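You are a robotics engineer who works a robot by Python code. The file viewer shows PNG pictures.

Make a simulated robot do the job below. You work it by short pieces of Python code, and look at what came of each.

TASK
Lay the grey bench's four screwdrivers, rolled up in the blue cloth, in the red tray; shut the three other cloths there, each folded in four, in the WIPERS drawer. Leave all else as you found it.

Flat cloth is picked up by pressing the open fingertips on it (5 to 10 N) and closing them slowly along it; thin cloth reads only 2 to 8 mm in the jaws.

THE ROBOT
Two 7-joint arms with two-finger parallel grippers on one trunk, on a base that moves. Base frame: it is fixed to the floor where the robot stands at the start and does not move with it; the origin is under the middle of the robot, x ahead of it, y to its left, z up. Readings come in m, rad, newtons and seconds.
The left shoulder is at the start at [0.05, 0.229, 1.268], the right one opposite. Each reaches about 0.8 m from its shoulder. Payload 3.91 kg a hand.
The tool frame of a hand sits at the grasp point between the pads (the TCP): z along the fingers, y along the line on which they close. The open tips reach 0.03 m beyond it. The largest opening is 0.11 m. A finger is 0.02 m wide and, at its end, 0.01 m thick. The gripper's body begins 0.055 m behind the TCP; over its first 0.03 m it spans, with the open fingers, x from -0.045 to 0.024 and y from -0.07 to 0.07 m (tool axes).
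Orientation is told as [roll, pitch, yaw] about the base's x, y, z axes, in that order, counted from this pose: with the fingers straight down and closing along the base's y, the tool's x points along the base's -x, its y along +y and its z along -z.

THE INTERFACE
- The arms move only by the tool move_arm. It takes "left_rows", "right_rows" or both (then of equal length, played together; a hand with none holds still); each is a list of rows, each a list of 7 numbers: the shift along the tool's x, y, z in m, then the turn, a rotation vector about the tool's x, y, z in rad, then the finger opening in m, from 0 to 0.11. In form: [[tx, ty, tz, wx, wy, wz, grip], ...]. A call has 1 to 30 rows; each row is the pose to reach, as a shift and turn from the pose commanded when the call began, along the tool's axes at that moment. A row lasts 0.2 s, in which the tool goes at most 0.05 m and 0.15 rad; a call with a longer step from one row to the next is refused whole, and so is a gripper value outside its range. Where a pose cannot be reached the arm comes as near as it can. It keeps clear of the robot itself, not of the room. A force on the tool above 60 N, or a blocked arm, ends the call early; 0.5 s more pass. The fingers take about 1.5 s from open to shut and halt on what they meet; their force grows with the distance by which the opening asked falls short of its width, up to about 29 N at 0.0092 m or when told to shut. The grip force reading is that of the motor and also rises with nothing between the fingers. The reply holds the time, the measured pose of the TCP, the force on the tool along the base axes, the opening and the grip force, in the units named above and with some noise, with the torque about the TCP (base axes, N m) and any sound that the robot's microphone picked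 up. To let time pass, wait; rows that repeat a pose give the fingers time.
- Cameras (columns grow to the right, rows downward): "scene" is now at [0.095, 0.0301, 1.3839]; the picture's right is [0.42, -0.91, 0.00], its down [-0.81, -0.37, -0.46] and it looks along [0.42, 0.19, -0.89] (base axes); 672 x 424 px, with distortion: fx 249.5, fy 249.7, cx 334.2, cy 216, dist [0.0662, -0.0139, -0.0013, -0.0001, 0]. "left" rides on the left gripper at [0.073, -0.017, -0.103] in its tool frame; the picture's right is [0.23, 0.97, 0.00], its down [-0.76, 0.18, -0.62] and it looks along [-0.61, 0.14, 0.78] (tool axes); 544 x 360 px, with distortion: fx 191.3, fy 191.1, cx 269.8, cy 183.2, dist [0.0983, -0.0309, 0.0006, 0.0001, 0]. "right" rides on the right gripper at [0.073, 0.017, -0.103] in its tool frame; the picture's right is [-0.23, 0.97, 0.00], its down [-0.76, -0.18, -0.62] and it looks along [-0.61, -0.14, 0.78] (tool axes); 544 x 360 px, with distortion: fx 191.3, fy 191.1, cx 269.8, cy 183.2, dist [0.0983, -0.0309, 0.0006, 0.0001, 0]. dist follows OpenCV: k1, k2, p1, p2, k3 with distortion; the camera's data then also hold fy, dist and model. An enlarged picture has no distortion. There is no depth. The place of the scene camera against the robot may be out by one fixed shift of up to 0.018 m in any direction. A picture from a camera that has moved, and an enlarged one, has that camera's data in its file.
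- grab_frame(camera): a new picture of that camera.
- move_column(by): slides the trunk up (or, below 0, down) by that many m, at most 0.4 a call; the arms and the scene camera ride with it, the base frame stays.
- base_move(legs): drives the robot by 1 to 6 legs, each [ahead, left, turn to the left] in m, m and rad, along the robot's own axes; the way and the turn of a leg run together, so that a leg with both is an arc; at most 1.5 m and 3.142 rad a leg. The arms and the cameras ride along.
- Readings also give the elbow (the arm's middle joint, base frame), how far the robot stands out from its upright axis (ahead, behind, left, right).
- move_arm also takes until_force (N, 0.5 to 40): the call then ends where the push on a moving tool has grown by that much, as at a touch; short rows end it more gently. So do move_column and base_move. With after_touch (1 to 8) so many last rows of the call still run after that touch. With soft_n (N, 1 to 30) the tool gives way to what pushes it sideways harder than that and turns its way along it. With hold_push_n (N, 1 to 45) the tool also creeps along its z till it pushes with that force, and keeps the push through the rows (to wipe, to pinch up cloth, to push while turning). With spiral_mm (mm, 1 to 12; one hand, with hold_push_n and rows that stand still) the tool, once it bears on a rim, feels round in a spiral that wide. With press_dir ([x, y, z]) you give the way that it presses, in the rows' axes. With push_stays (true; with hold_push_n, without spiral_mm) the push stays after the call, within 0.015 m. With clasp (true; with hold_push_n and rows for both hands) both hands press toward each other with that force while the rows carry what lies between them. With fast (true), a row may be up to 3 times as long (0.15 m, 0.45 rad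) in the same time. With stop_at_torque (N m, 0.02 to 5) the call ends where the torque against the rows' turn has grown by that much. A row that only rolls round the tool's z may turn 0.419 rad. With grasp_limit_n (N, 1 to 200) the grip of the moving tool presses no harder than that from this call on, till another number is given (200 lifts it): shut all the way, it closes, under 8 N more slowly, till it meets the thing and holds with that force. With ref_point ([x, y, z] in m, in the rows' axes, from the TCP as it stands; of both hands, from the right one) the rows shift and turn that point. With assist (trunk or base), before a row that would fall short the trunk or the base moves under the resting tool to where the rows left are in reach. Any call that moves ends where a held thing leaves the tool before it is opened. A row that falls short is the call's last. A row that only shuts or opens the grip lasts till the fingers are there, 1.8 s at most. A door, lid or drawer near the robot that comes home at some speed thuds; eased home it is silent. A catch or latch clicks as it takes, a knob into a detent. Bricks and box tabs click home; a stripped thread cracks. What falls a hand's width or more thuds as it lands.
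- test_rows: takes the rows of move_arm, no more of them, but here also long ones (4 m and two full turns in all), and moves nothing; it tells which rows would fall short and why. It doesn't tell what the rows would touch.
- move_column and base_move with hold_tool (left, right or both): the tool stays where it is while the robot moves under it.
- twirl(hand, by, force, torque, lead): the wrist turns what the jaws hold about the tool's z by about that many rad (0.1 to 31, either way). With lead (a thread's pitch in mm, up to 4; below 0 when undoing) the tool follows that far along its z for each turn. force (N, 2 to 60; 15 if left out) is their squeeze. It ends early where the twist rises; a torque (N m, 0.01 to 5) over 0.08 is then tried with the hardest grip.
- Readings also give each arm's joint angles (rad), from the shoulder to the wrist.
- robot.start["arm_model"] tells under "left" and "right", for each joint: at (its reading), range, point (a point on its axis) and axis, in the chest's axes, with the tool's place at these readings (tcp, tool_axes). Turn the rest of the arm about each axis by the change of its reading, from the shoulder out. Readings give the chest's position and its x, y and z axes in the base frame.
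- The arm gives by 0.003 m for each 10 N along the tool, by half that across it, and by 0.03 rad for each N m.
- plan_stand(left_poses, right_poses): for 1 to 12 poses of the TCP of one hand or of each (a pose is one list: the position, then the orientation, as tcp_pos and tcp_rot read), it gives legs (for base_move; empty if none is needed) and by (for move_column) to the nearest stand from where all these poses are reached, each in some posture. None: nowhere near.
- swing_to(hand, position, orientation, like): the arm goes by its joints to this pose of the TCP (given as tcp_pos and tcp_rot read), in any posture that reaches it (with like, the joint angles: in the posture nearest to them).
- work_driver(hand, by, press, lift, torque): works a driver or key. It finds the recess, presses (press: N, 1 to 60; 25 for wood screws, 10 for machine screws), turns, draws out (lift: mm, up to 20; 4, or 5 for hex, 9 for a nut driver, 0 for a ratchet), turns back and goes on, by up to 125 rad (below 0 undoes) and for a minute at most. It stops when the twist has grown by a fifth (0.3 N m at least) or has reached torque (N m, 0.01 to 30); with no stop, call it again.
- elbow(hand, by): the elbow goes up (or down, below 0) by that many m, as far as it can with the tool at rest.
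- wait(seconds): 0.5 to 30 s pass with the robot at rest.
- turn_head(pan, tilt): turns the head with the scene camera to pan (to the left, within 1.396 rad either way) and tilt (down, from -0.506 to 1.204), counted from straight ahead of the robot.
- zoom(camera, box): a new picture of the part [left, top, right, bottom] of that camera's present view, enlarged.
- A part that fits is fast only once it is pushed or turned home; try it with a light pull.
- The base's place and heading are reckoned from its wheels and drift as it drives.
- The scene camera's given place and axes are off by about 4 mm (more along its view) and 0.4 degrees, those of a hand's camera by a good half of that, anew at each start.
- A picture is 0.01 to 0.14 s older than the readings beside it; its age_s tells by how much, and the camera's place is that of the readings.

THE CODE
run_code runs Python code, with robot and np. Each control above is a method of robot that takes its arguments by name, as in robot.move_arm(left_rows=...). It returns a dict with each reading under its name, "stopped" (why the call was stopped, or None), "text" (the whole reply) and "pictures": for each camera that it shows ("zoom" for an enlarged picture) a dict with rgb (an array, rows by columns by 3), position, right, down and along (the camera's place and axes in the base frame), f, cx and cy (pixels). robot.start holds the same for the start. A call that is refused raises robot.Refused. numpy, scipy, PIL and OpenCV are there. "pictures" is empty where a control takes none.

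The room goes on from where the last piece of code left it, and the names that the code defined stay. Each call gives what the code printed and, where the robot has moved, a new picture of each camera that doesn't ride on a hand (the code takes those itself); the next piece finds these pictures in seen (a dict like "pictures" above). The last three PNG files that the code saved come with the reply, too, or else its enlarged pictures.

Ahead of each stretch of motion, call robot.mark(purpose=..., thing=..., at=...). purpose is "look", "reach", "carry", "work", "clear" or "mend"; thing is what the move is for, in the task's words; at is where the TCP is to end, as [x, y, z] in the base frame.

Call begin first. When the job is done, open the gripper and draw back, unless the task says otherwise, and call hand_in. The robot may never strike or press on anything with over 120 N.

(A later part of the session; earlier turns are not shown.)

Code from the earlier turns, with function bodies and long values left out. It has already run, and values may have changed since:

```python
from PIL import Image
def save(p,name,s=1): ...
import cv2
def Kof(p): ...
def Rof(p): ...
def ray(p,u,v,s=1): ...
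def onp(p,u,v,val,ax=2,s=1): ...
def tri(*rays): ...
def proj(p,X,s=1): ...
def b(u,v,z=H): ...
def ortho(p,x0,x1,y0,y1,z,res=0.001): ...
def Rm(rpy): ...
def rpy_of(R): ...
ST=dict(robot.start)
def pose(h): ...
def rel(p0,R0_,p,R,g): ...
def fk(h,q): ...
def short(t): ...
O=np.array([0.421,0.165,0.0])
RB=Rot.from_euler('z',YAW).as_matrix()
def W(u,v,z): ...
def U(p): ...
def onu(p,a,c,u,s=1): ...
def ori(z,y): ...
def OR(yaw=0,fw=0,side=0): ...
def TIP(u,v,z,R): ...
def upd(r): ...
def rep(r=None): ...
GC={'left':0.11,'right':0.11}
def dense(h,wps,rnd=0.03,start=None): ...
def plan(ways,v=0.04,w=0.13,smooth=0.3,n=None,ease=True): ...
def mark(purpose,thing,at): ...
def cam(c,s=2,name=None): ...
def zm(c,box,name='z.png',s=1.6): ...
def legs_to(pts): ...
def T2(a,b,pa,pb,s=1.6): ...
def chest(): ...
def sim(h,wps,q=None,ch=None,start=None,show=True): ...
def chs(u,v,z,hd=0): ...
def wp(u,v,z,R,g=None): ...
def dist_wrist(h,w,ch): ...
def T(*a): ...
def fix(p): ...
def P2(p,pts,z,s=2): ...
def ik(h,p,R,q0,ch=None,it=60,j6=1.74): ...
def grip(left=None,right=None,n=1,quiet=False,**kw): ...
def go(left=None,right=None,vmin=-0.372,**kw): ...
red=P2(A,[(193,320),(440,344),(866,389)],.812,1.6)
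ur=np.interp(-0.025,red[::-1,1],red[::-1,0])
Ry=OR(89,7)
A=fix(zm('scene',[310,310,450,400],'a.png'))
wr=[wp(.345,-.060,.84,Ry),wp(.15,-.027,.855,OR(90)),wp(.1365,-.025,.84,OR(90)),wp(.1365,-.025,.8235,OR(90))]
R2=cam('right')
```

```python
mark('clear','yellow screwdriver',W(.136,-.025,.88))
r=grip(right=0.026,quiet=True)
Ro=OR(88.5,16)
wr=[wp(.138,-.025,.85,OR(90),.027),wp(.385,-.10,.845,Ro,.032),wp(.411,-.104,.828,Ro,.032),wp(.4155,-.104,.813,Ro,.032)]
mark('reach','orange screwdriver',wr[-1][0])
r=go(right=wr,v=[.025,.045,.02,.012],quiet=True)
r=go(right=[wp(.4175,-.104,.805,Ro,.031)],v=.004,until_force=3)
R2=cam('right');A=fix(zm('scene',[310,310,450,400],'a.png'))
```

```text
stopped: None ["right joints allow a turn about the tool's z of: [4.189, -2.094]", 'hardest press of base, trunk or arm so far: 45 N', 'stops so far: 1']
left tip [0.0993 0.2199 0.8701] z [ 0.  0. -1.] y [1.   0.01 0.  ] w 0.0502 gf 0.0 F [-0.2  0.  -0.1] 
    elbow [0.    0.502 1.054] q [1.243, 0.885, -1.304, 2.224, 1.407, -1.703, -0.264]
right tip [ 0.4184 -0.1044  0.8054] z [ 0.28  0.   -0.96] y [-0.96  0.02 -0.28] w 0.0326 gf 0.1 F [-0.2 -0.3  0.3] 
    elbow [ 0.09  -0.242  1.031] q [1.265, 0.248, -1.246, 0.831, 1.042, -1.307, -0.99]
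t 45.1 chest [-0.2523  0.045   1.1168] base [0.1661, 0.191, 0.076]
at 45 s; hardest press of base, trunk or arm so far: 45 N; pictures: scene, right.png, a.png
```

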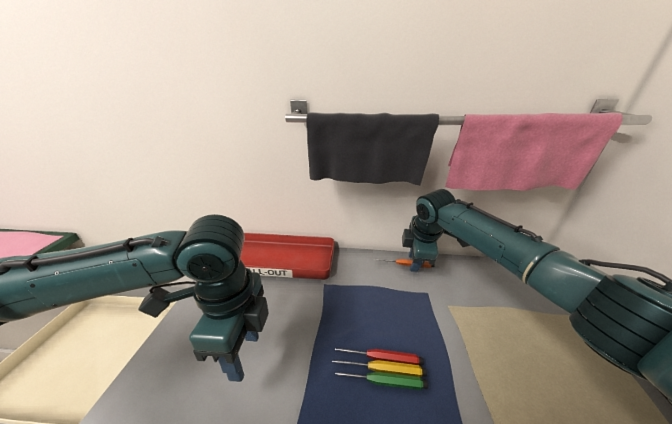

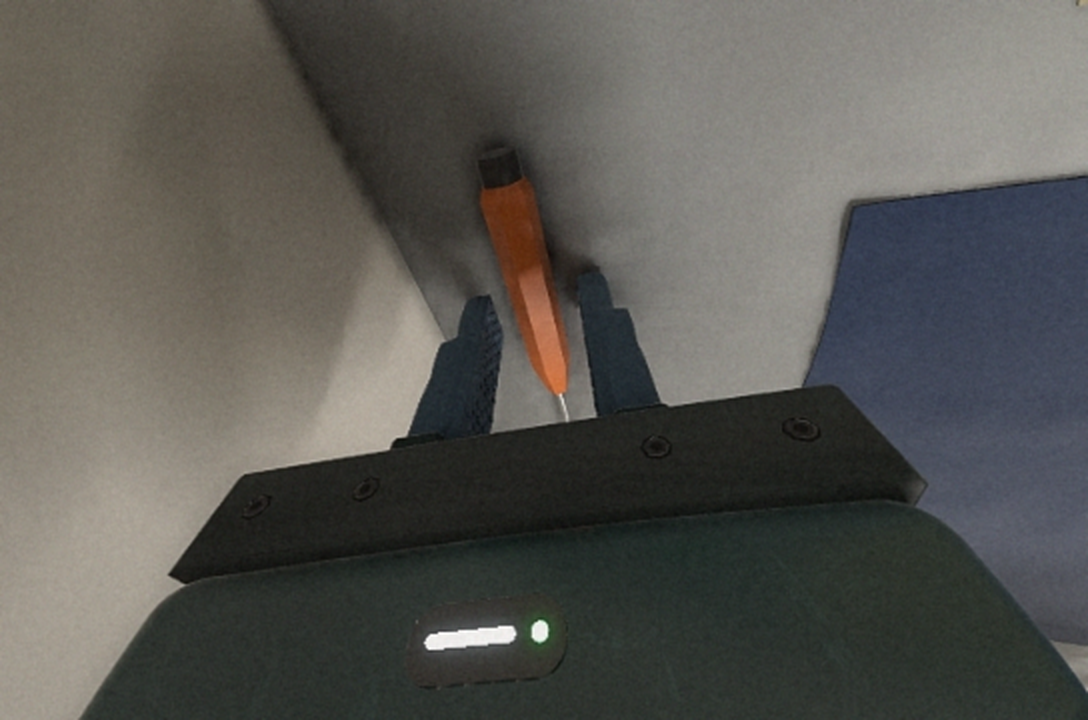

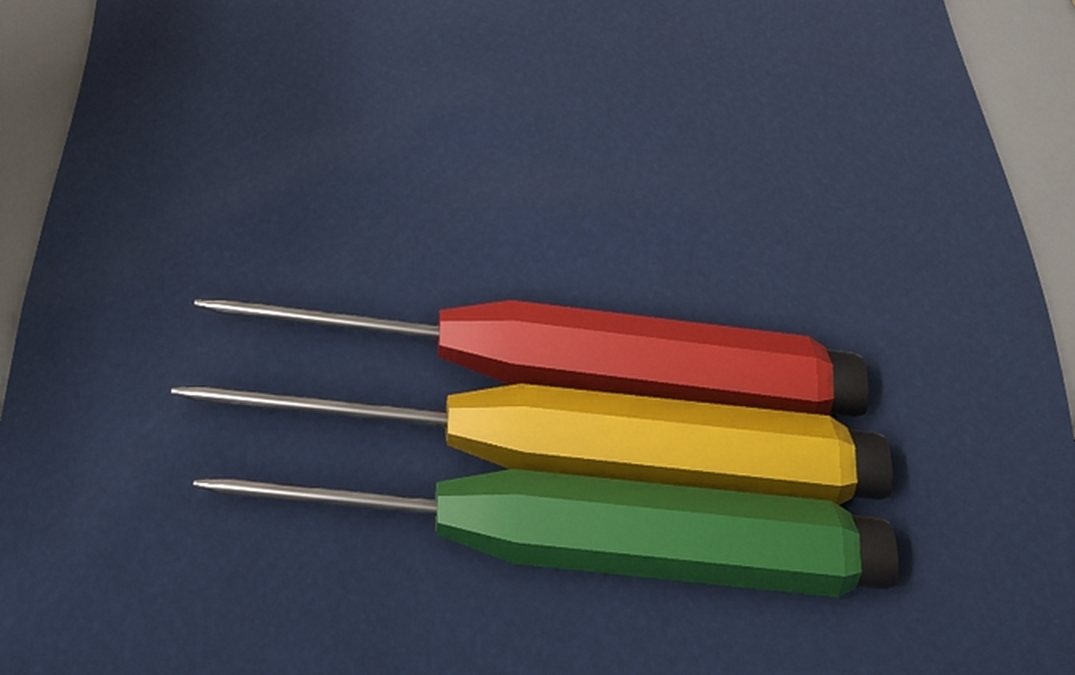

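```python
print(P2(A,[(440,331),(868,383),(447,418),(890,466),(437,505),(897,553)],.812,1.6))
r=grip(right=0,quiet=True);print(ST['right_grip_width'],ST['right_grip_force'],ST['right_wrist_force'])
assert 0.014<ST['right_grip_width']<0.026
wr=[wp(.40,-.103,.83,Ro),wp(.30,-.07,.85,OR(89,12)),wp(.145,-.026,.86,OR(90,8)),wp(.137,-.025,.845,OR(90,8))]
mark('carry','orange screwdriver onto the blue cloth',wr[-1][0])
r=go(right=wr,v=[.025,.045,.04,.015])
R2=cam('right');Z1=zm('right',[215,50,325,150],'a.png')
```

```text
[[ 0.1564  0.0223  0.812 ]
 [ 0.1539 -0.0777  0.812 ]
 [ 0.136   0.0209  0.812 ]
 [ 0.1352 -0.0789  0.812 ]
 [ 0.1166  0.0234  0.812 ]
 [ 0.1166 -0.0767  0.812 ]]
0.0157 10.9 [-0.3, -0.2, 0.2]
stopped: None ["right joints allow a turn about the tool's z of: [3.316, -2.967]", 'hardest press of base, trunk or arm so far: 45 N', 'stops so far: 1']
left tip [0.0993 0.2199 0.8701] z [ 0.  0. -1.] y [1.   0.01 0.  ] w 0.0502 gf 0.1 F [-0.2  0.2  0. ] 
    elbow [0.    0.502 1.054] q [1.241, 0.885, -1.306, 2.224, 1.403, -1.702, -0.264]
right tip [ 0.1371 -0.0242  0.8466] z [ 0.13 -0.   -0.99] y [-0.99  0.   -0.13] w 0.0155 gf 10.9 F [-0.  -0.2 -0.1] 
    elbow [ 0.057 -0.314  1.006] q [1.145, 0.496, -1.3, 2.042, 1.124, -1.77, -0.134]
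t 49.0 chest [-0.2523  0.0449  1.1177] base [0.1661, 0.191, 0.076]
at 49 s; hardest press of base, trunk or arm so far: 45 N; pictures: scene, right.png, a.png
```

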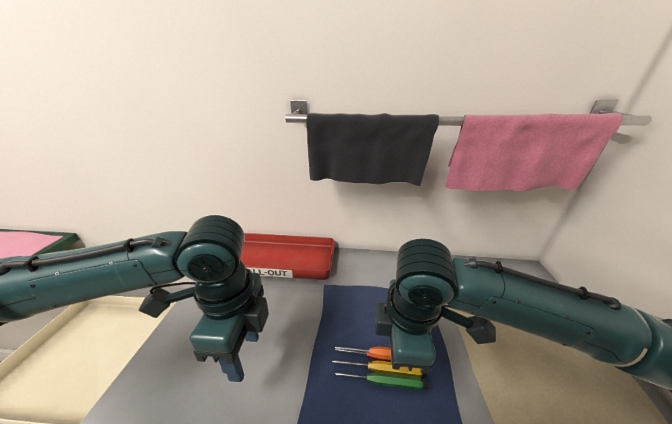

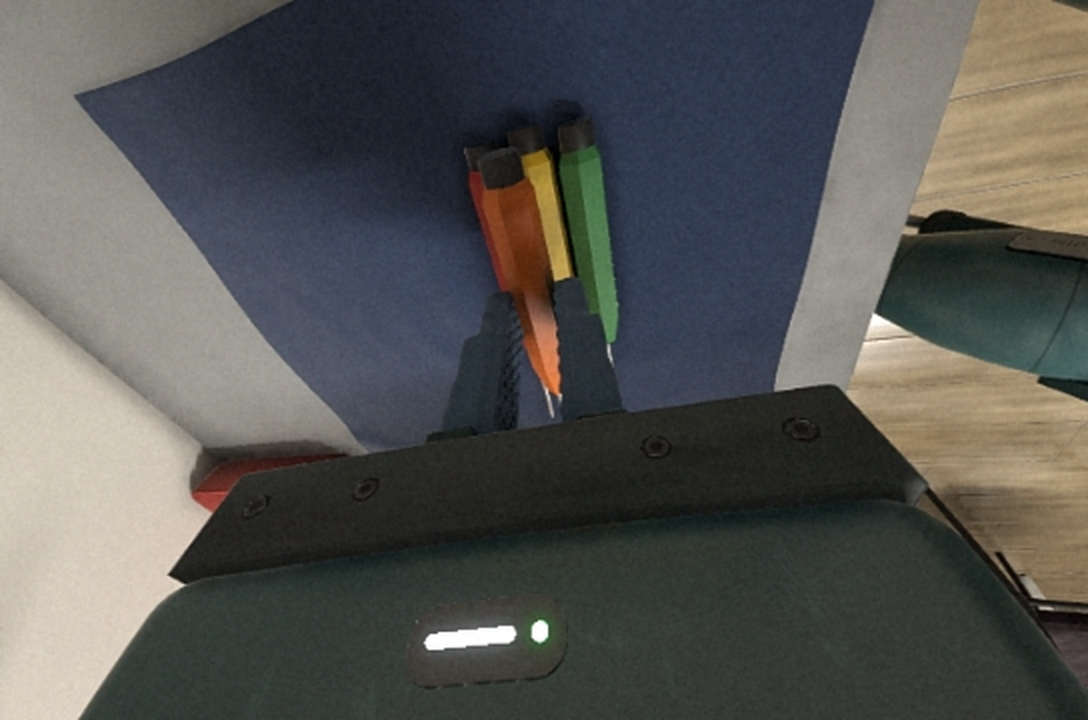

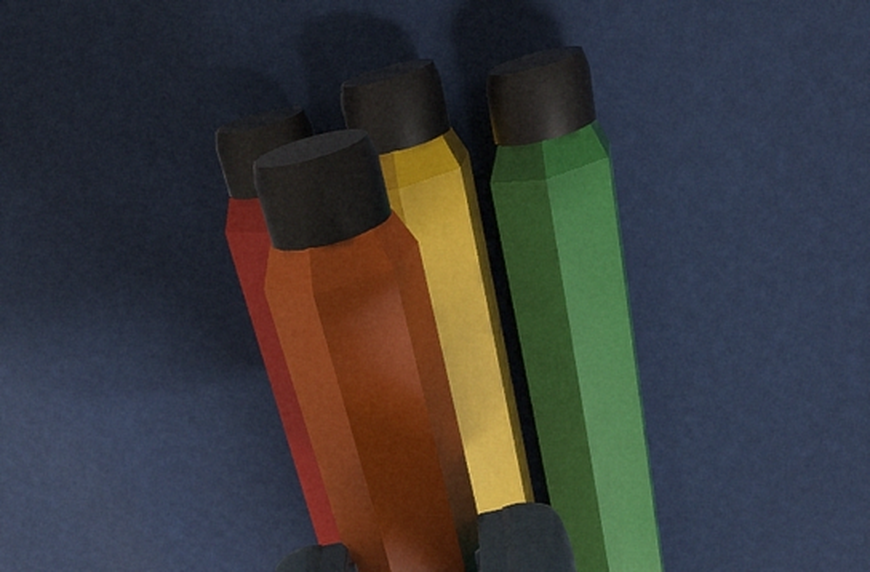

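```python
r=go(right=[wp(.1455,-.025,.823,OR(90,8))],v=.006,until_force=2)
mark('clear','orange screwdriver',W(.14,-.10,.90))
r=grip(right=0.028,quiet=True)
R2=cam('right')
```

```text
stopped: None ["right joints allow a turn about the tool's z of: [3.316, -2.967]", 'hardest press of base, trunk or arm so far: 45 N', 'stops so far: 1']
left tip [0.0993 0.2199 0.8701] z [ 0.  0. -1.] y [1.   0.01 0.  ] w 0.0502 gf 0.1 F [0.  0.1 0.1] 
    elbow [0.    0.502 1.054] q [1.241, 0.885, -1.306, 2.224, 1.403, -1.702, -0.264]
right tip [ 0.1459 -0.0248  0.8221] z [ 0.14  0.   -0.99] y [-0.99 -0.   -0.14] w 0.0155 gf 11.0 F [-0.  -0.2  0. ] 
    elbow [ 0.051 -0.316  0.997] q [1.112, 0.501, -1.335, 2.002, 1.063, -1.712, -0.176]
t 50.5 chest [-0.2523  0.0449  1.1177] base [0.1661, 0.191, 0.076]
at 51 s; hardest press of base, trunk or arm so far: 45 N; pictures: scene, right.png
```

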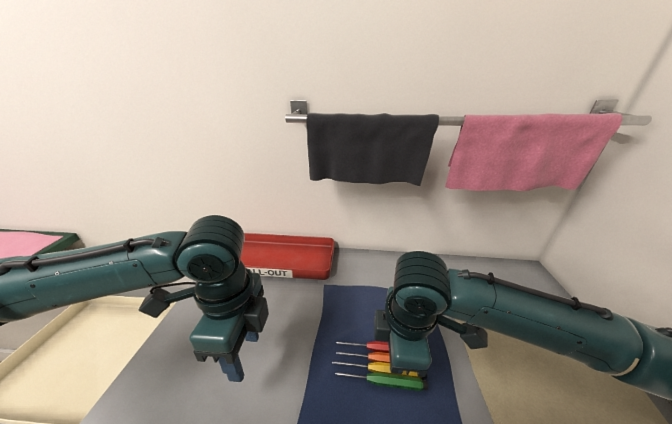

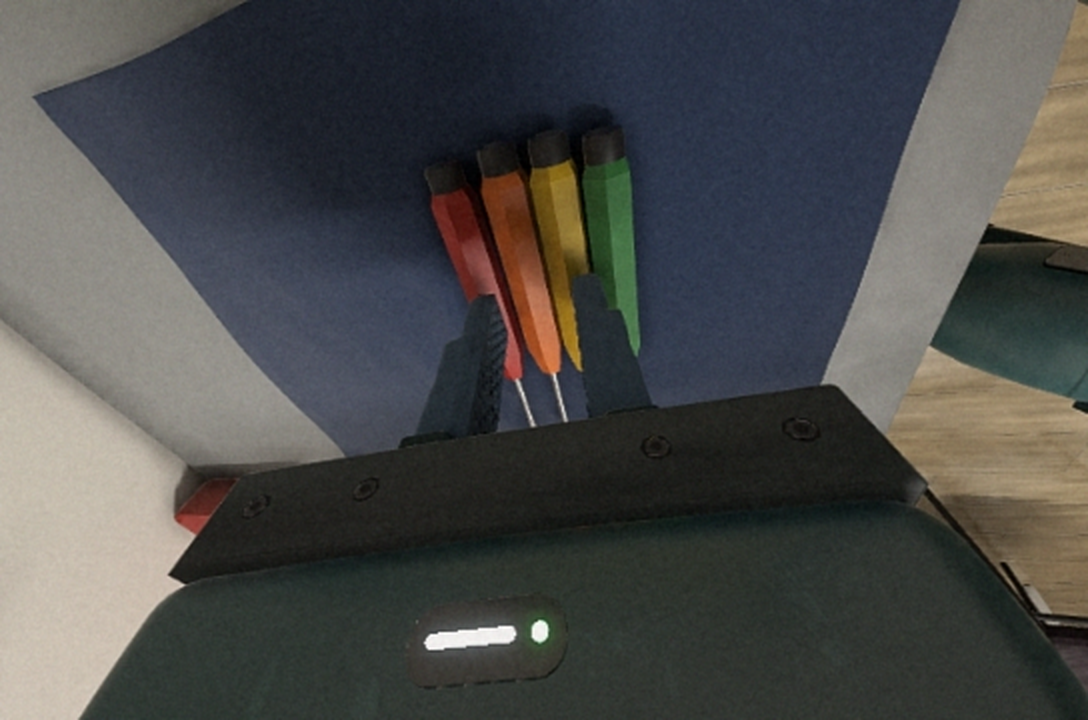

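```python
r=go(right=[wp(.143,-.027,.85,OR(90,5),.03),wp(.13,-.07,.875,OR(90),.032)],v=.025,quiet=True)
mark('reach','near edge of the blue cloth',W(.09,-.01,.905))
r=upd(robot.base_move(legs=legs_to([(-0.285,0.105,0)])));rep(r)
r=upd(robot.turn_head(pan=-0.12,tilt=0.72))
L2=cam('left');R2=cam('right')
```

```text
stopped: None ['hardest press of base, trunk or arm so far: 45 N', 'stops so far: 1']
left tip [0.0664 0.2786 0.8699] z [ 0.  0. -1.] y [1.   0.01 0.  ] w 0.0502 gf 0.1 F [-0.2 -0.2  0. ] 
    elbow [-0.034  0.559  1.054] q [1.241, 0.885, -1.306, 2.224, 1.403, -1.702, -0.264]
right tip [ 0.0977 -0.0109  0.8747] z [ 0.  0. -1.] y [-1.  0. -0.] w 0.0315 gf 0.1 F [-0.1  0.   0.1] 
    elbow [ 0.014 -0.295  1.038] q [1.236, 0.637, -1.272, 2.046, 1.372, -1.773, -0.22]
t 53.7 chest [-0.2848  0.1029  1.1177] base [0.127, 0.2474, 0.076]
at 55 s; hardest press of base, trunk or arm so far: 45 N; pictures: scene, left.png, right.png
```

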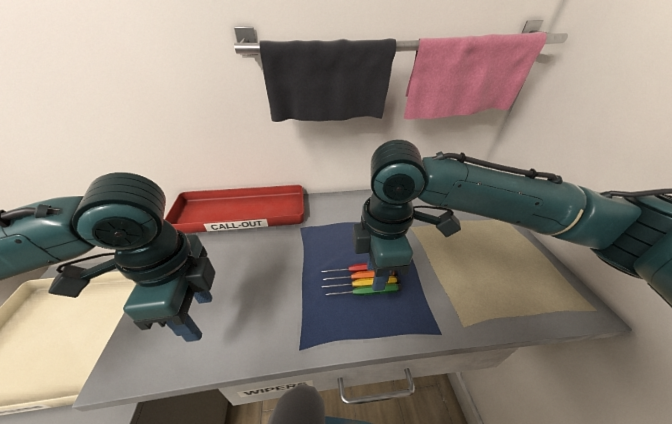

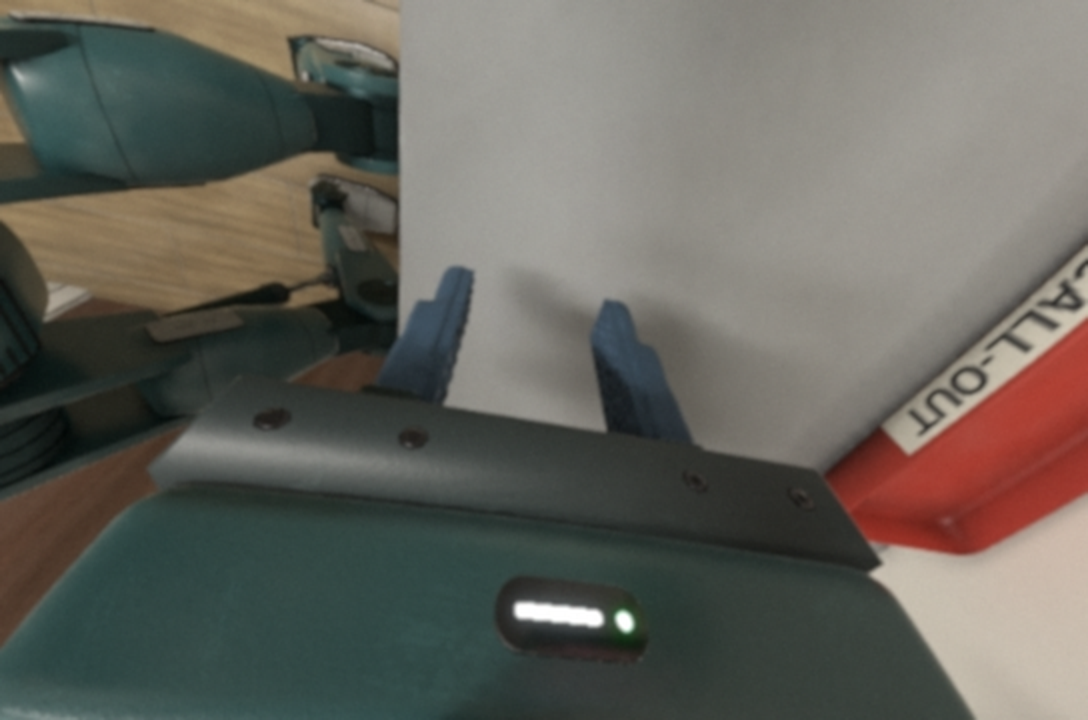

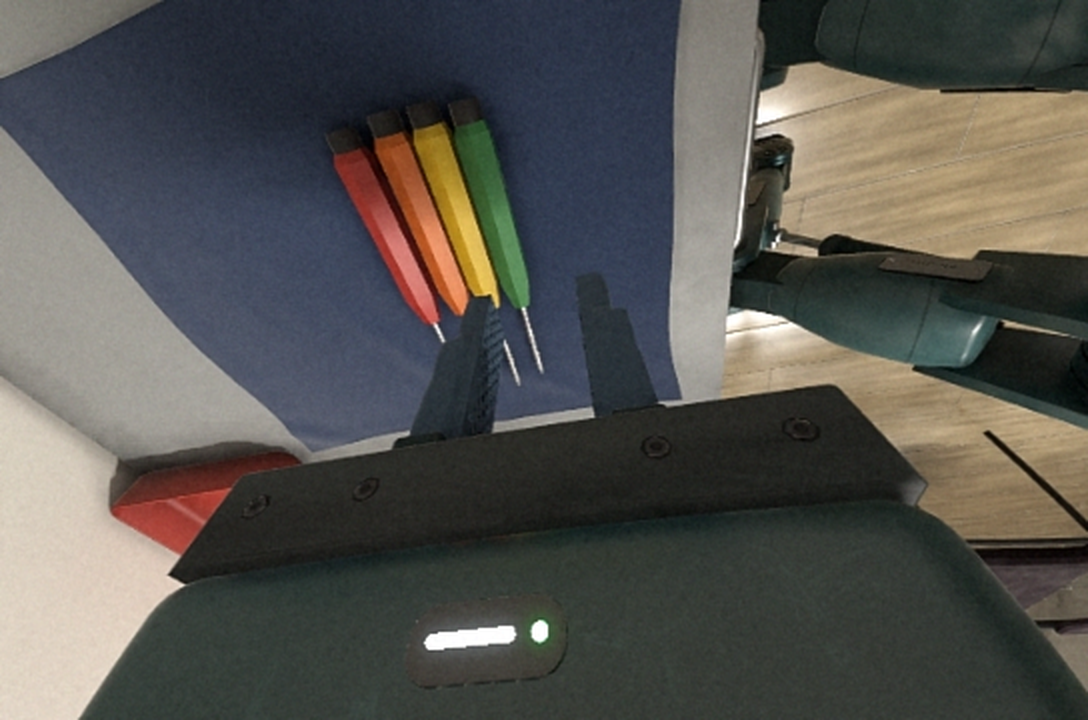

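```python
def orth(p,u0,u1,v0,v1,z,res=0.0005,name='o.png',gain=1.0,grid=0.02):
    us=np.arange(u1,u0,-res);vs=np.arange(v1,v0,-res)
    X,Y=np.meshgrid(us,vs,indexing='ij');P=np.stack([X.ravel(),Y.ravel(),np.full(X.size,z)],1)@RB.T+O
    c=(P-p['position'])@Rof(p); n=c[:,:2]/np.maximum(c[:,2:],1e-6)
    d=np.array(p.get('dist',np.zeros(5)));r2=(n**2).sum(1);k=1+d[0]*r2+d[1]*r2**2
    xd=n[:,0]*k+2*d[2]*n[:,0]*n[:,1]+d[3]*(r2+2*n[:,0]**2); yd=n[:,1]*k+d[2]*(r2+2*n[:,1]**2)+2*d[3]*n[:,0]*n[:,1]
    a=xd*p['f']+p['cx'];b_=yd*p.get('fy',p['f'])+p['cy']; a[r2>3.5]=-9
    im=cv2.remap(p['rgb'],a.reshape(X.shape).astype('f4'),b_.reshape(X.shape).astype('f4'),cv2.INTER_CUBIC)
    im=(255*(im/255.)**(1/gain)).astype('u1').copy();ov=im.copy()
    for x in np.arange(np.ceil(u0/grid)*grid,u1,grid):
        i=int(round((u1-x)/res));cv2.line(ov,(0,i),(im.shape[1],i),(0,255,255),1)
        for m in(im,ov):cv2.putText(m,'%.2f'%x,(2,i-2),0,.36,(255,255,0),1)
    for y in np.arange(np.ceil(v0/grid)*grid,v1,grid):
        j=int(round((v1-y)/res));cv2.line(ov,(j,0),(j,im.shape[0]),(0,255,255),1)
        for m in(im,ov):cv2.putText(m,'%.2f'%y,(j+1,12),0,.34,(255,255,0),1)
    out=cv2.addWeighted(im,.85,ov,.15,0);Image.fromarray(out).save(name);return im
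def zs(u0,u1,v0,v1,z0=.8,z1=.8,name='s.png',cam_='scene',gain=1.0):
    "enlarged picture of a bench box"
    p=robot.grab_frame(camera=cam_)['pictures'][cam_]
    if cam_=='scene':p=fix(p)
    uv=proj(p,[W(u,v,z) for u in(u0,u1) for v in(v0,v1) for z in(z0,z1)]);h,w=p['rgb'].shape[:2]
    box=[max(0,uv[:,0].min()),max(0,uv[:,1].min()),min(w,uv[:,0].max()),min(h,uv[:,1].max())]
    q=robot.zoom(camera=cam_,box=[int(round(x)) for x in box])['pictures']['zoom']
    if name: save({'rgb':(255*(q['rgb']/255.)**(1/gain)).astype('u1')},name,1.6)
    return fix(q) if cam_=='scene' else q
A=zs(-.01,.35,-.15,.15);_=orth(A,-.02,.36,-.18,.18,.801,gain=1.3)
print(P2(R2,[(680,399),(672,250),(680,0)],.801),P2(R2,[(462,105),(524,307),(342,133),(435,323)],.81))
```

```text
[[ 0.0265  0.1303  0.801 ]
 [ 0.0303  0.0141  0.801 ]
 [ 0.0274 -0.0834  0.801 ]] [[ 0.1175 -0.0732  0.81  ]
 [ 0.1166  0.0246  0.81  ]
 [ 0.1714 -0.0747  0.81  ]
 [ 0.1716  0.0233  0.81  ]]
at 55 s; hardest press of base, trunk or arm so far: 45 N; pictures: s.png, o.png
```

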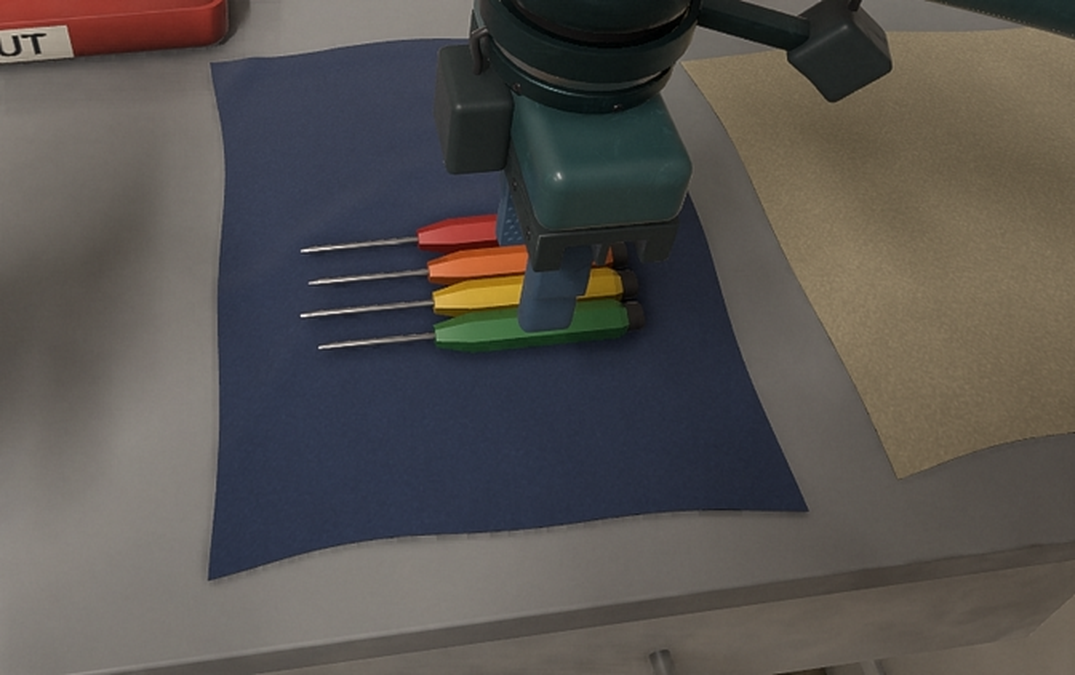

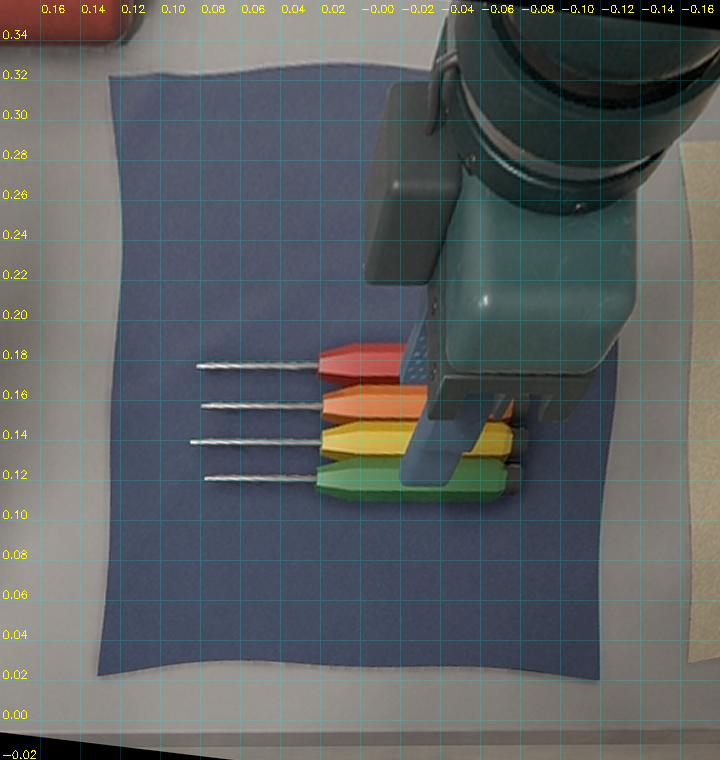

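```python
wl=[wp(.05,.12,.845,OR(-90),.034),wp(.048,.106,.825,OR(-90),.034),wp(.048,.106,.8045,OR(-90),.034)]
wr=[wp(.052,-.09,.845,OR(90),.034),wp(.047,-.098,.825,OR(90),.034),wp(.047,-.098,.803,OR(90),.034)]
sim('right',wr)
mark('reach','near corners of the blue cloth',wr[-1][0])
r=go(left=wl,right=wr,v=[.04,.02,.012])
def pinch(hands,f=7,step=0.006,pre=3):
    rows={}
    g0=max(GC[h] for h in hands);n=int(np.ceil(g0/step))
    for h in hands:
        gs=[GC[h]]*pre+list(np.linspace(GC[h],0,n+1)[1:])+[0]
        rows[h+'_rows']=[[0,0,0,0,0,0,float(g)] for g in gs];GC[h]=0
    r=upd(robot.move_arm(**rows,hold_push_n=f,grasp_limit_n=200));rep(r);return r
mark('work','pinch the blue cloth',wr[-1][0])
r=pinch(['left','right'])
L2=cam('left');R2=cam('right');A=zs(-.01,.25,-.15,.15,gain=1.2)
```

```text
right err 0.0000 (max 0.0000) elbow [-0.056 -0.37   1.045] minv -0.370 q [ 1.16  0.97 -1.31  2.27  1.34 -1.65 -0.3 ]
right err 0.0000 (max 0.0000) elbow [-0.067 -0.376  1.04 ] minv -0.376 q [ 1.11  1.   -1.34  2.28  1.28 -1.61 -0.33]
right err 0.0000 (max 0.0000) elbow [-0.07  -0.375  1.032] minv -0.376 q [ 1.07  0.99 -1.37  2.25  1.22 -1.56 -0.34]
Traceback (most recent call last):
  File "code34", line 6, in <module>
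    r=go(left=wl,right=wr,v=[.04,.02,.012])
  File "code24", line 8, in go
    if vm<vmin: raise RuntimeError('right elbow would come to v=%.3f'%vm)
                ^^^^^^^^^^^^^^^^^^^^^^^^^^^^^^^^^^^^^^^^^^^^^^^^^^^^^^^^^
RuntimeError: right elbow would come to v=-0.376
at 55 s; hardest press of base, trunk or arm so far: 45 N; pictures: none, as the robot has not moved
```

```python
mark('reach','near corners of the blue cloth',TIP(.047,-.098,.803,OR(90)))
r=go(left=[wp(.052,.125,.83,OR(-90),.034)],right=[wp(.06,-.055,.825,OR(90),.034)],quiet=True)
r=upd(robot.elbow(hand='right',by=-0.045));rep(r)
wl=[wp(.048,.106,.817,OR(-90),.034),wp(.048,.106,.8045,OR(-90),.034)]
wr=[wp(.047,-.098,.817,OR(90),.034),wp(.047,-.098,.803,OR(90),.034)]
r=go(left=wl,right=wr,v=[.025,.01],vmin=-.365)
def pinch(hands,f=7,step=0.006,pre=3):
    rows={}
    g0=max(GC[h] for h in hands);n=int(np.ceil(g0/step))
    for h in hands:
        gs=[GC[h]]*pre+list(np.linspace(GC[h],0,n+1)[1:])+[0]
        rows[h+'_rows']=[[0,0,0,0,0,0,float(g)] for g in gs];GC[h]=0
    r=upd(robot.move_arm(**rows,hold_push_n=f,grasp_limit_n=200));rep(r);return r
mark('work','pinch the blue cloth',wr[-1][0])
r=pinch(['left','right'])
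L2=cam('left');R2=cam('right');A=zs(-.01,.25,-.15,.15,gain=1.2)
```

```text
stopped: None ['hardest press of base, trunk or arm so far: 45 N', 'stops so far: 1']
left tip [0.0516 0.1247 0.8304] z [ 0.  0. -1.] y [1. 0. 0.] w 0.0353 gf 0.0 F [0. 0. 0.] 
    elbow [0.042 0.422 1.011] q [1.194, 0.356, -1.428, 2.012, 1.248, -1.726, 0.037]
right tip [ 0.06   -0.0549  0.8256] z [-0.  0. -1.] y [-1. -0.  0.] w 0.0346 gf 0.0 F [-0.  -0.1  0.2] 
    elbow [-0.045 -0.33   0.98 ] q [0.902, 0.775, -1.093, 2.204, 1.18, -1.813, -0.302]
t 57.1 chest [-0.2849  0.103   1.1176] base [0.1268, 0.2477, 0.076]
Traceback (most recent call last):
  File "code35", line 7, in <module>
    r=go(left=wl,right=wr,v=[.025,.01],vmin=-.365)
  File "code24", line 8, in go
    if vm<vmin: raise RuntimeError('right elbow would come to v=%.3f'%vm)
                ^^^^^^^^^^^^^^^^^^^^^^^^^^^^^^^^^^^^^^^^^^^^^^^^^^^^^^^^^
RuntimeError: right elbow would come to v=-0.371
at 57 s; hardest press of base, trunk or arm so far: 45 N; pictures: scene
```

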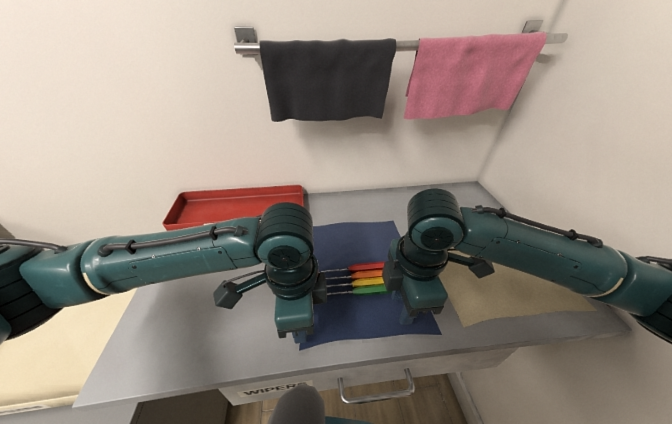

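```python
r=go(left=wl,right=wr,v=[.025,.01],vmin=-.375)
def pinch(hands,f=7,step=0.006,pre=3):
    rows={}
    g0=max(GC[h] for h in hands);n=int(np.ceil(g0/step))
    for h in hands:
        gs=[GC[h]]*pre+list(np.linspace(GC[h],0,n+1)[1:])+[0]
        rows[h+'_rows']=[[0,0,0,0,0,0,float(g)] for g in gs];GC[h]=0
    r=upd(robot.move_arm(**rows,hold_push_n=f,grasp_limit_n=200));rep(r);return r
assert U(ST['right_elbow'])[1]>-.375
mark('work','pinch the blue cloth',wr[-1][0])
r=pinch(['left','right'])
L2=cam('left');R2=cam('right');A=zs(-.01,.25,-.15,.15,gain=1.2)
```

```text
stopped: None ["left joints allow a turn about the tool's z of: [3.142, -3.142]", "right joints allow a turn about the tool's z of: [3.491, -2.618]", 'hardest press of base, trunk or arm so far: 45 N', 'stops so far: 1']
left tip [0.0479 0.1063 0.8044] z [-0. -0. -1.] y [ 1.   -0.01 -0.  ] w 0.0353 gf 0.2 F [-0.2 -0.3 -0.3] 
    elbow [0.041 0.406 0.997] q [1.152, 0.304, -1.473, 1.953, 1.19, -1.686, 0.031]
right tip [ 0.0468 -0.098   0.8025] z [ 0. -0. -1.] y [-1. -0.  0.] w 0.0346 gf 0.1 F [-0.2  0.1  0.1] 
    elbow [-0.085 -0.366  0.99 ] q [0.817, 0.941, -1.089, 2.253, 1.143, -1.71, -0.393]
t 58.4 chest [-0.2849  0.103   1.1176] base [0.1268, 0.2477, 0.076]
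stopped: None ['left_mean force: [1.29, 0.06, 6.89]', 'right_mean force: [-0.72, -0.09, 6.85]', "left joints allow a turn about the tool's z of: [3.142, -3.142]", "right joints allow a turn about the tool's z of: [3.491, -2.618]", 'hardest press of base, trunk or arm so far: 45 N', 'stops so far: 1']
left tip [0.0489 0.106  0.8037] z [-0.   -0.01 -1.  ] y [ 1. -0. -0.] w 0.0022 gf 26.6 F [1.6 0.2 6.5] 
    elbow [0.041 0.406 0.996] q [1.148, 0.304, -1.471, 1.951, 1.187, -1.681, 0.028]
right tip [ 0.0467 -0.0975  0.8   ] z [ 0. -0. -1.] y [-1. -0.  0.] w 0.0083 gf 7.9 F [-0.8 -0.1  6.9] 
    elbow [-0.085 -0.366  0.989] q [0.813, 0.939, -1.091, 2.248, 1.138, -1.707, -0.398]
t 65.9 chest [-0.2855  0.1034  1.1179] base [0.1268, 0.2477, 0.076]
at 66 s; hardest press of base, trunk or arm so far: 45 N; pictures: scene, left.png, right.png, s.png
```

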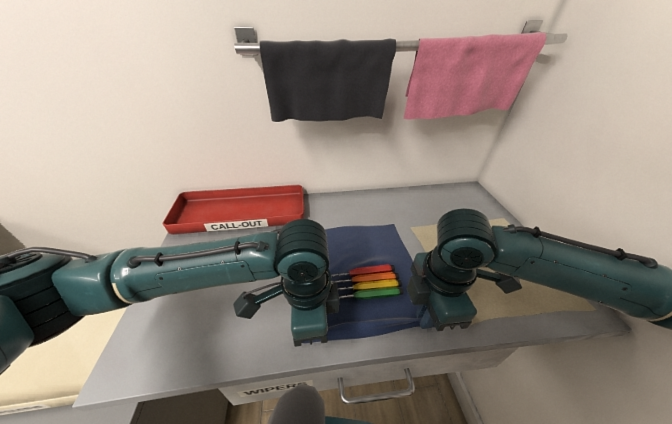

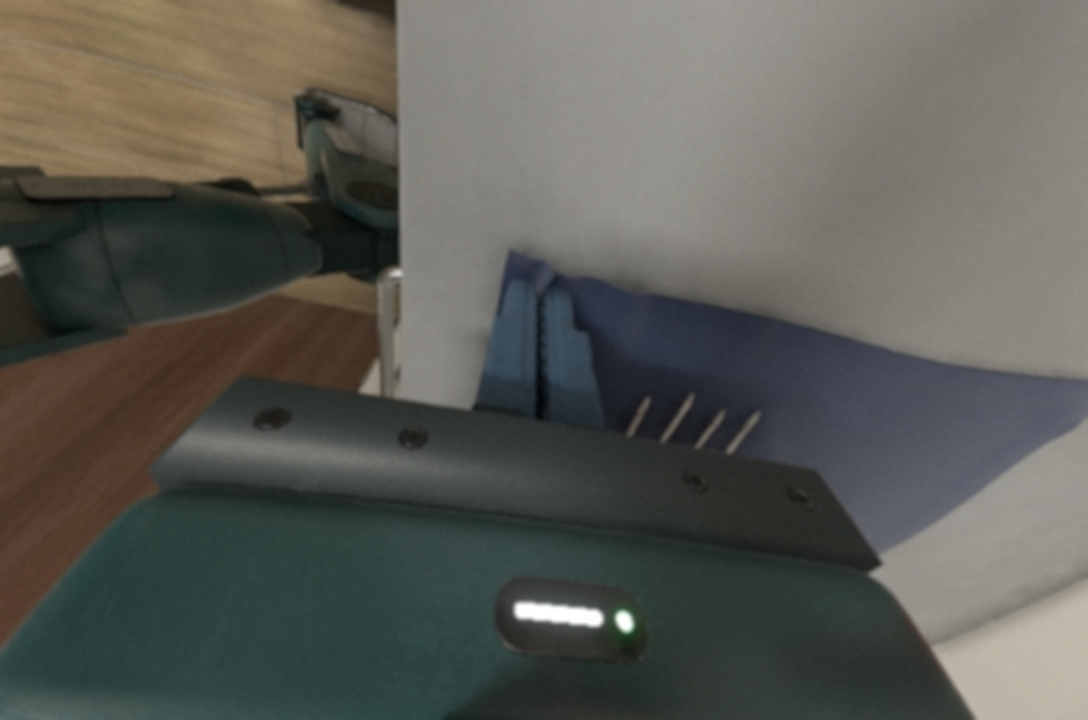

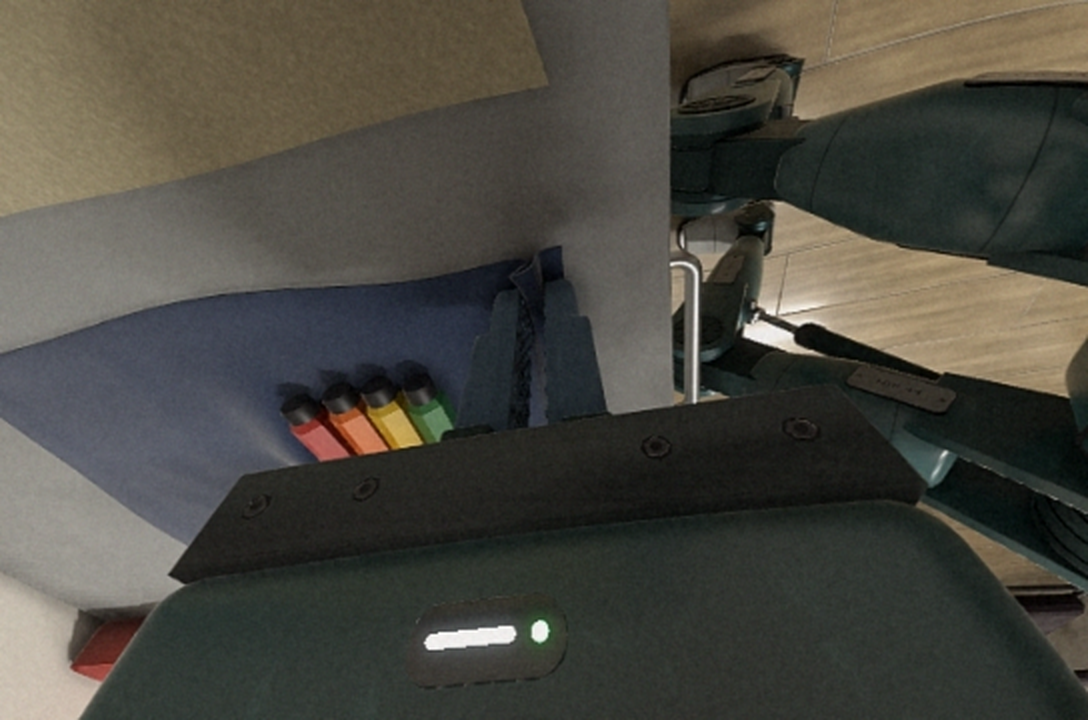

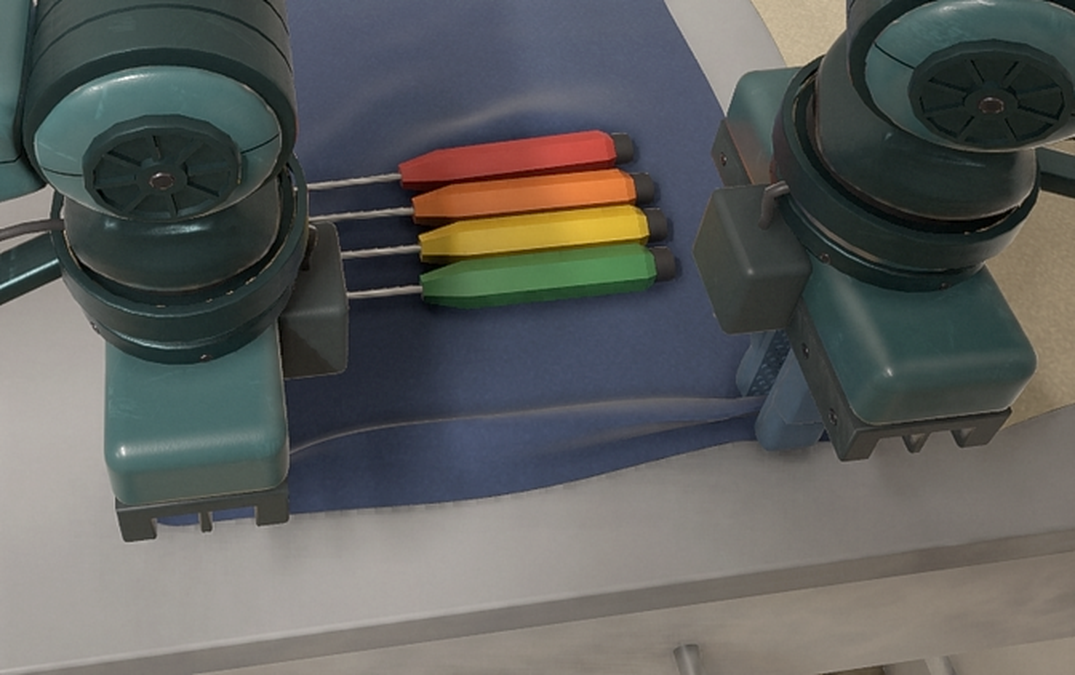

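```python
Z1=zm('right',[225,105,315,185],'a.png');save({'rgb':(255*(Z1['rgb']/255.)**(1/1.7)).astype('u1')},'a.png',1.6)
Z2=zm('left',[230,105,320,185],'b.png');save({'rgb':(255*(Z2['rgb']/255.)**(1/1.5)).astype('u1')},'b.png',1.6)
print(P2(A,[(421,289),(675,264),(400,179),(634,148)],.811,1.6),P2(A,[(400,508),(550,484),(700,445)],.801,1.6))
```

```text
[[ 0.1056  0.0236  0.811 ]
 [ 0.1046 -0.0775  0.811 ]
 [ 0.1569  0.0233  0.811 ]
 [ 0.1608 -0.0782  0.811 ]] [[ 0.0292  0.044   0.801 ]
 [ 0.0311 -0.0096  0.801 ]
 [ 0.0382 -0.0665  0.801 ]]
at 66 s; hardest press of base, trunk or arm so far: 45 N; pictures: a.png, b.png
```

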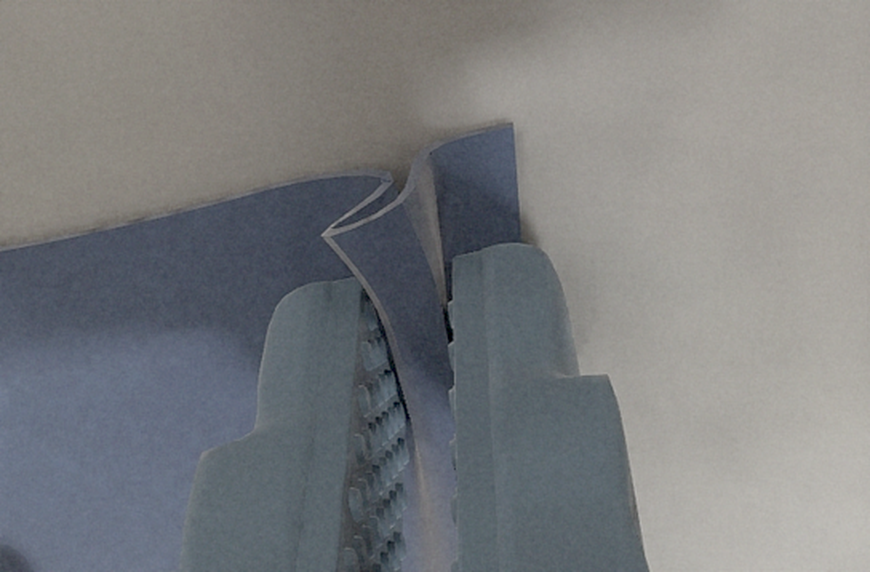

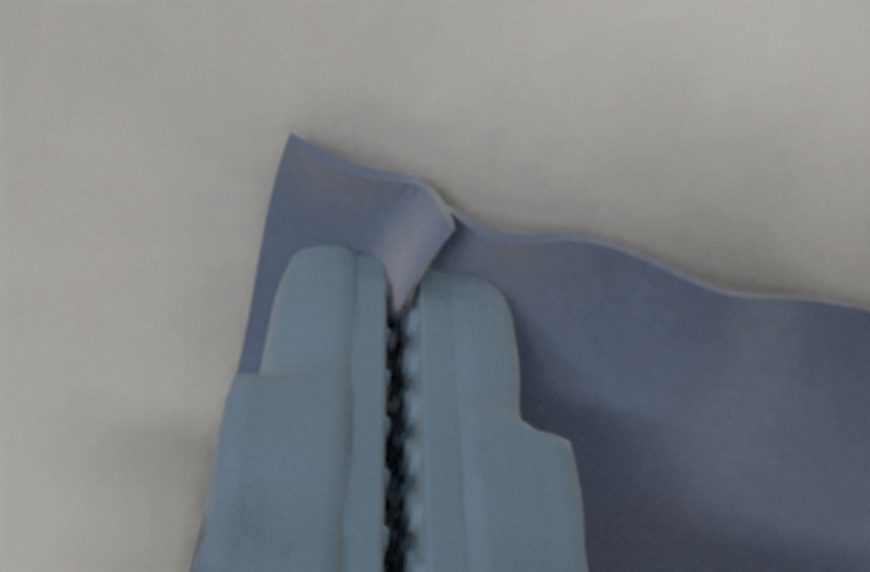

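```python
r=grip(0,0,quiet=True);print(ST['left_grip_width'],ST['right_grip_width'],ST['left_grip_force'],ST['right_grip_force'])
def both(pts,vl,vr,g=None):
    L=[];R=[]
    for p in pts:
        u,z,fw=p[:3];gg=p[3] if len(p)>3 else g
        L.append(wp(u,vl,z,OR(-90,fw),gg));R.append(wp(u,vr,z,OR(90,fw),gg))
    return dict(left=L,right=R)
b_=both([(.053,.825,0),(.072,.846,-5),(.097,.853,-10)],.106,-.098)
mark('work','roll the blue cloth over the screwdrivers',b_['right'][-1][0])
r=go(**b_,v=.015,vmin=-.38)
L2=cam('left');R2=cam('right');A=zs(-.01,.25,-.15,.15,gain=1.2)
```

```text
0.0022 0.0083 26.9 7.4
stopped: None ["left joints allow a turn about the tool's z of: [2.793, -3.142]", "right joints allow a turn about the tool's z of: [3.491, -2.443]", 'hardest press of base, trunk or arm so far: 45 N', 'stops so far: 1']
left tip [0.0973 0.1056 0.8491] z [-0.17  0.   -0.99] y [ 0.99 -0.   -0.17] w 0.0022 gf 26.2 F [-0.4 -0.7 -0.2] 
    elbow [0.054 0.391 1.022] q [1.236, 0.253, -1.342, 1.677, 1.431, -1.773, -0.185]
right tip [ 0.0977 -0.0994  0.85  ] z [-0.17  0.   -0.99] y [-0.99 -0.    0.17] w 0.0081 gf 7.4 F [-0.2  0.8  0. ] 
    elbow [-0.036 -0.342  1.019] q [1.068, 0.833, -1.121, 1.957, 1.438, -1.836, -0.515]
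t 68.7 chest [-0.285   0.103   1.1182] base [0.1268, 0.2477, 0.076]
at 69 s; hardest press of base, trunk or arm so far: 45 N; pictures: scene, left.png, right.png, s.png
```

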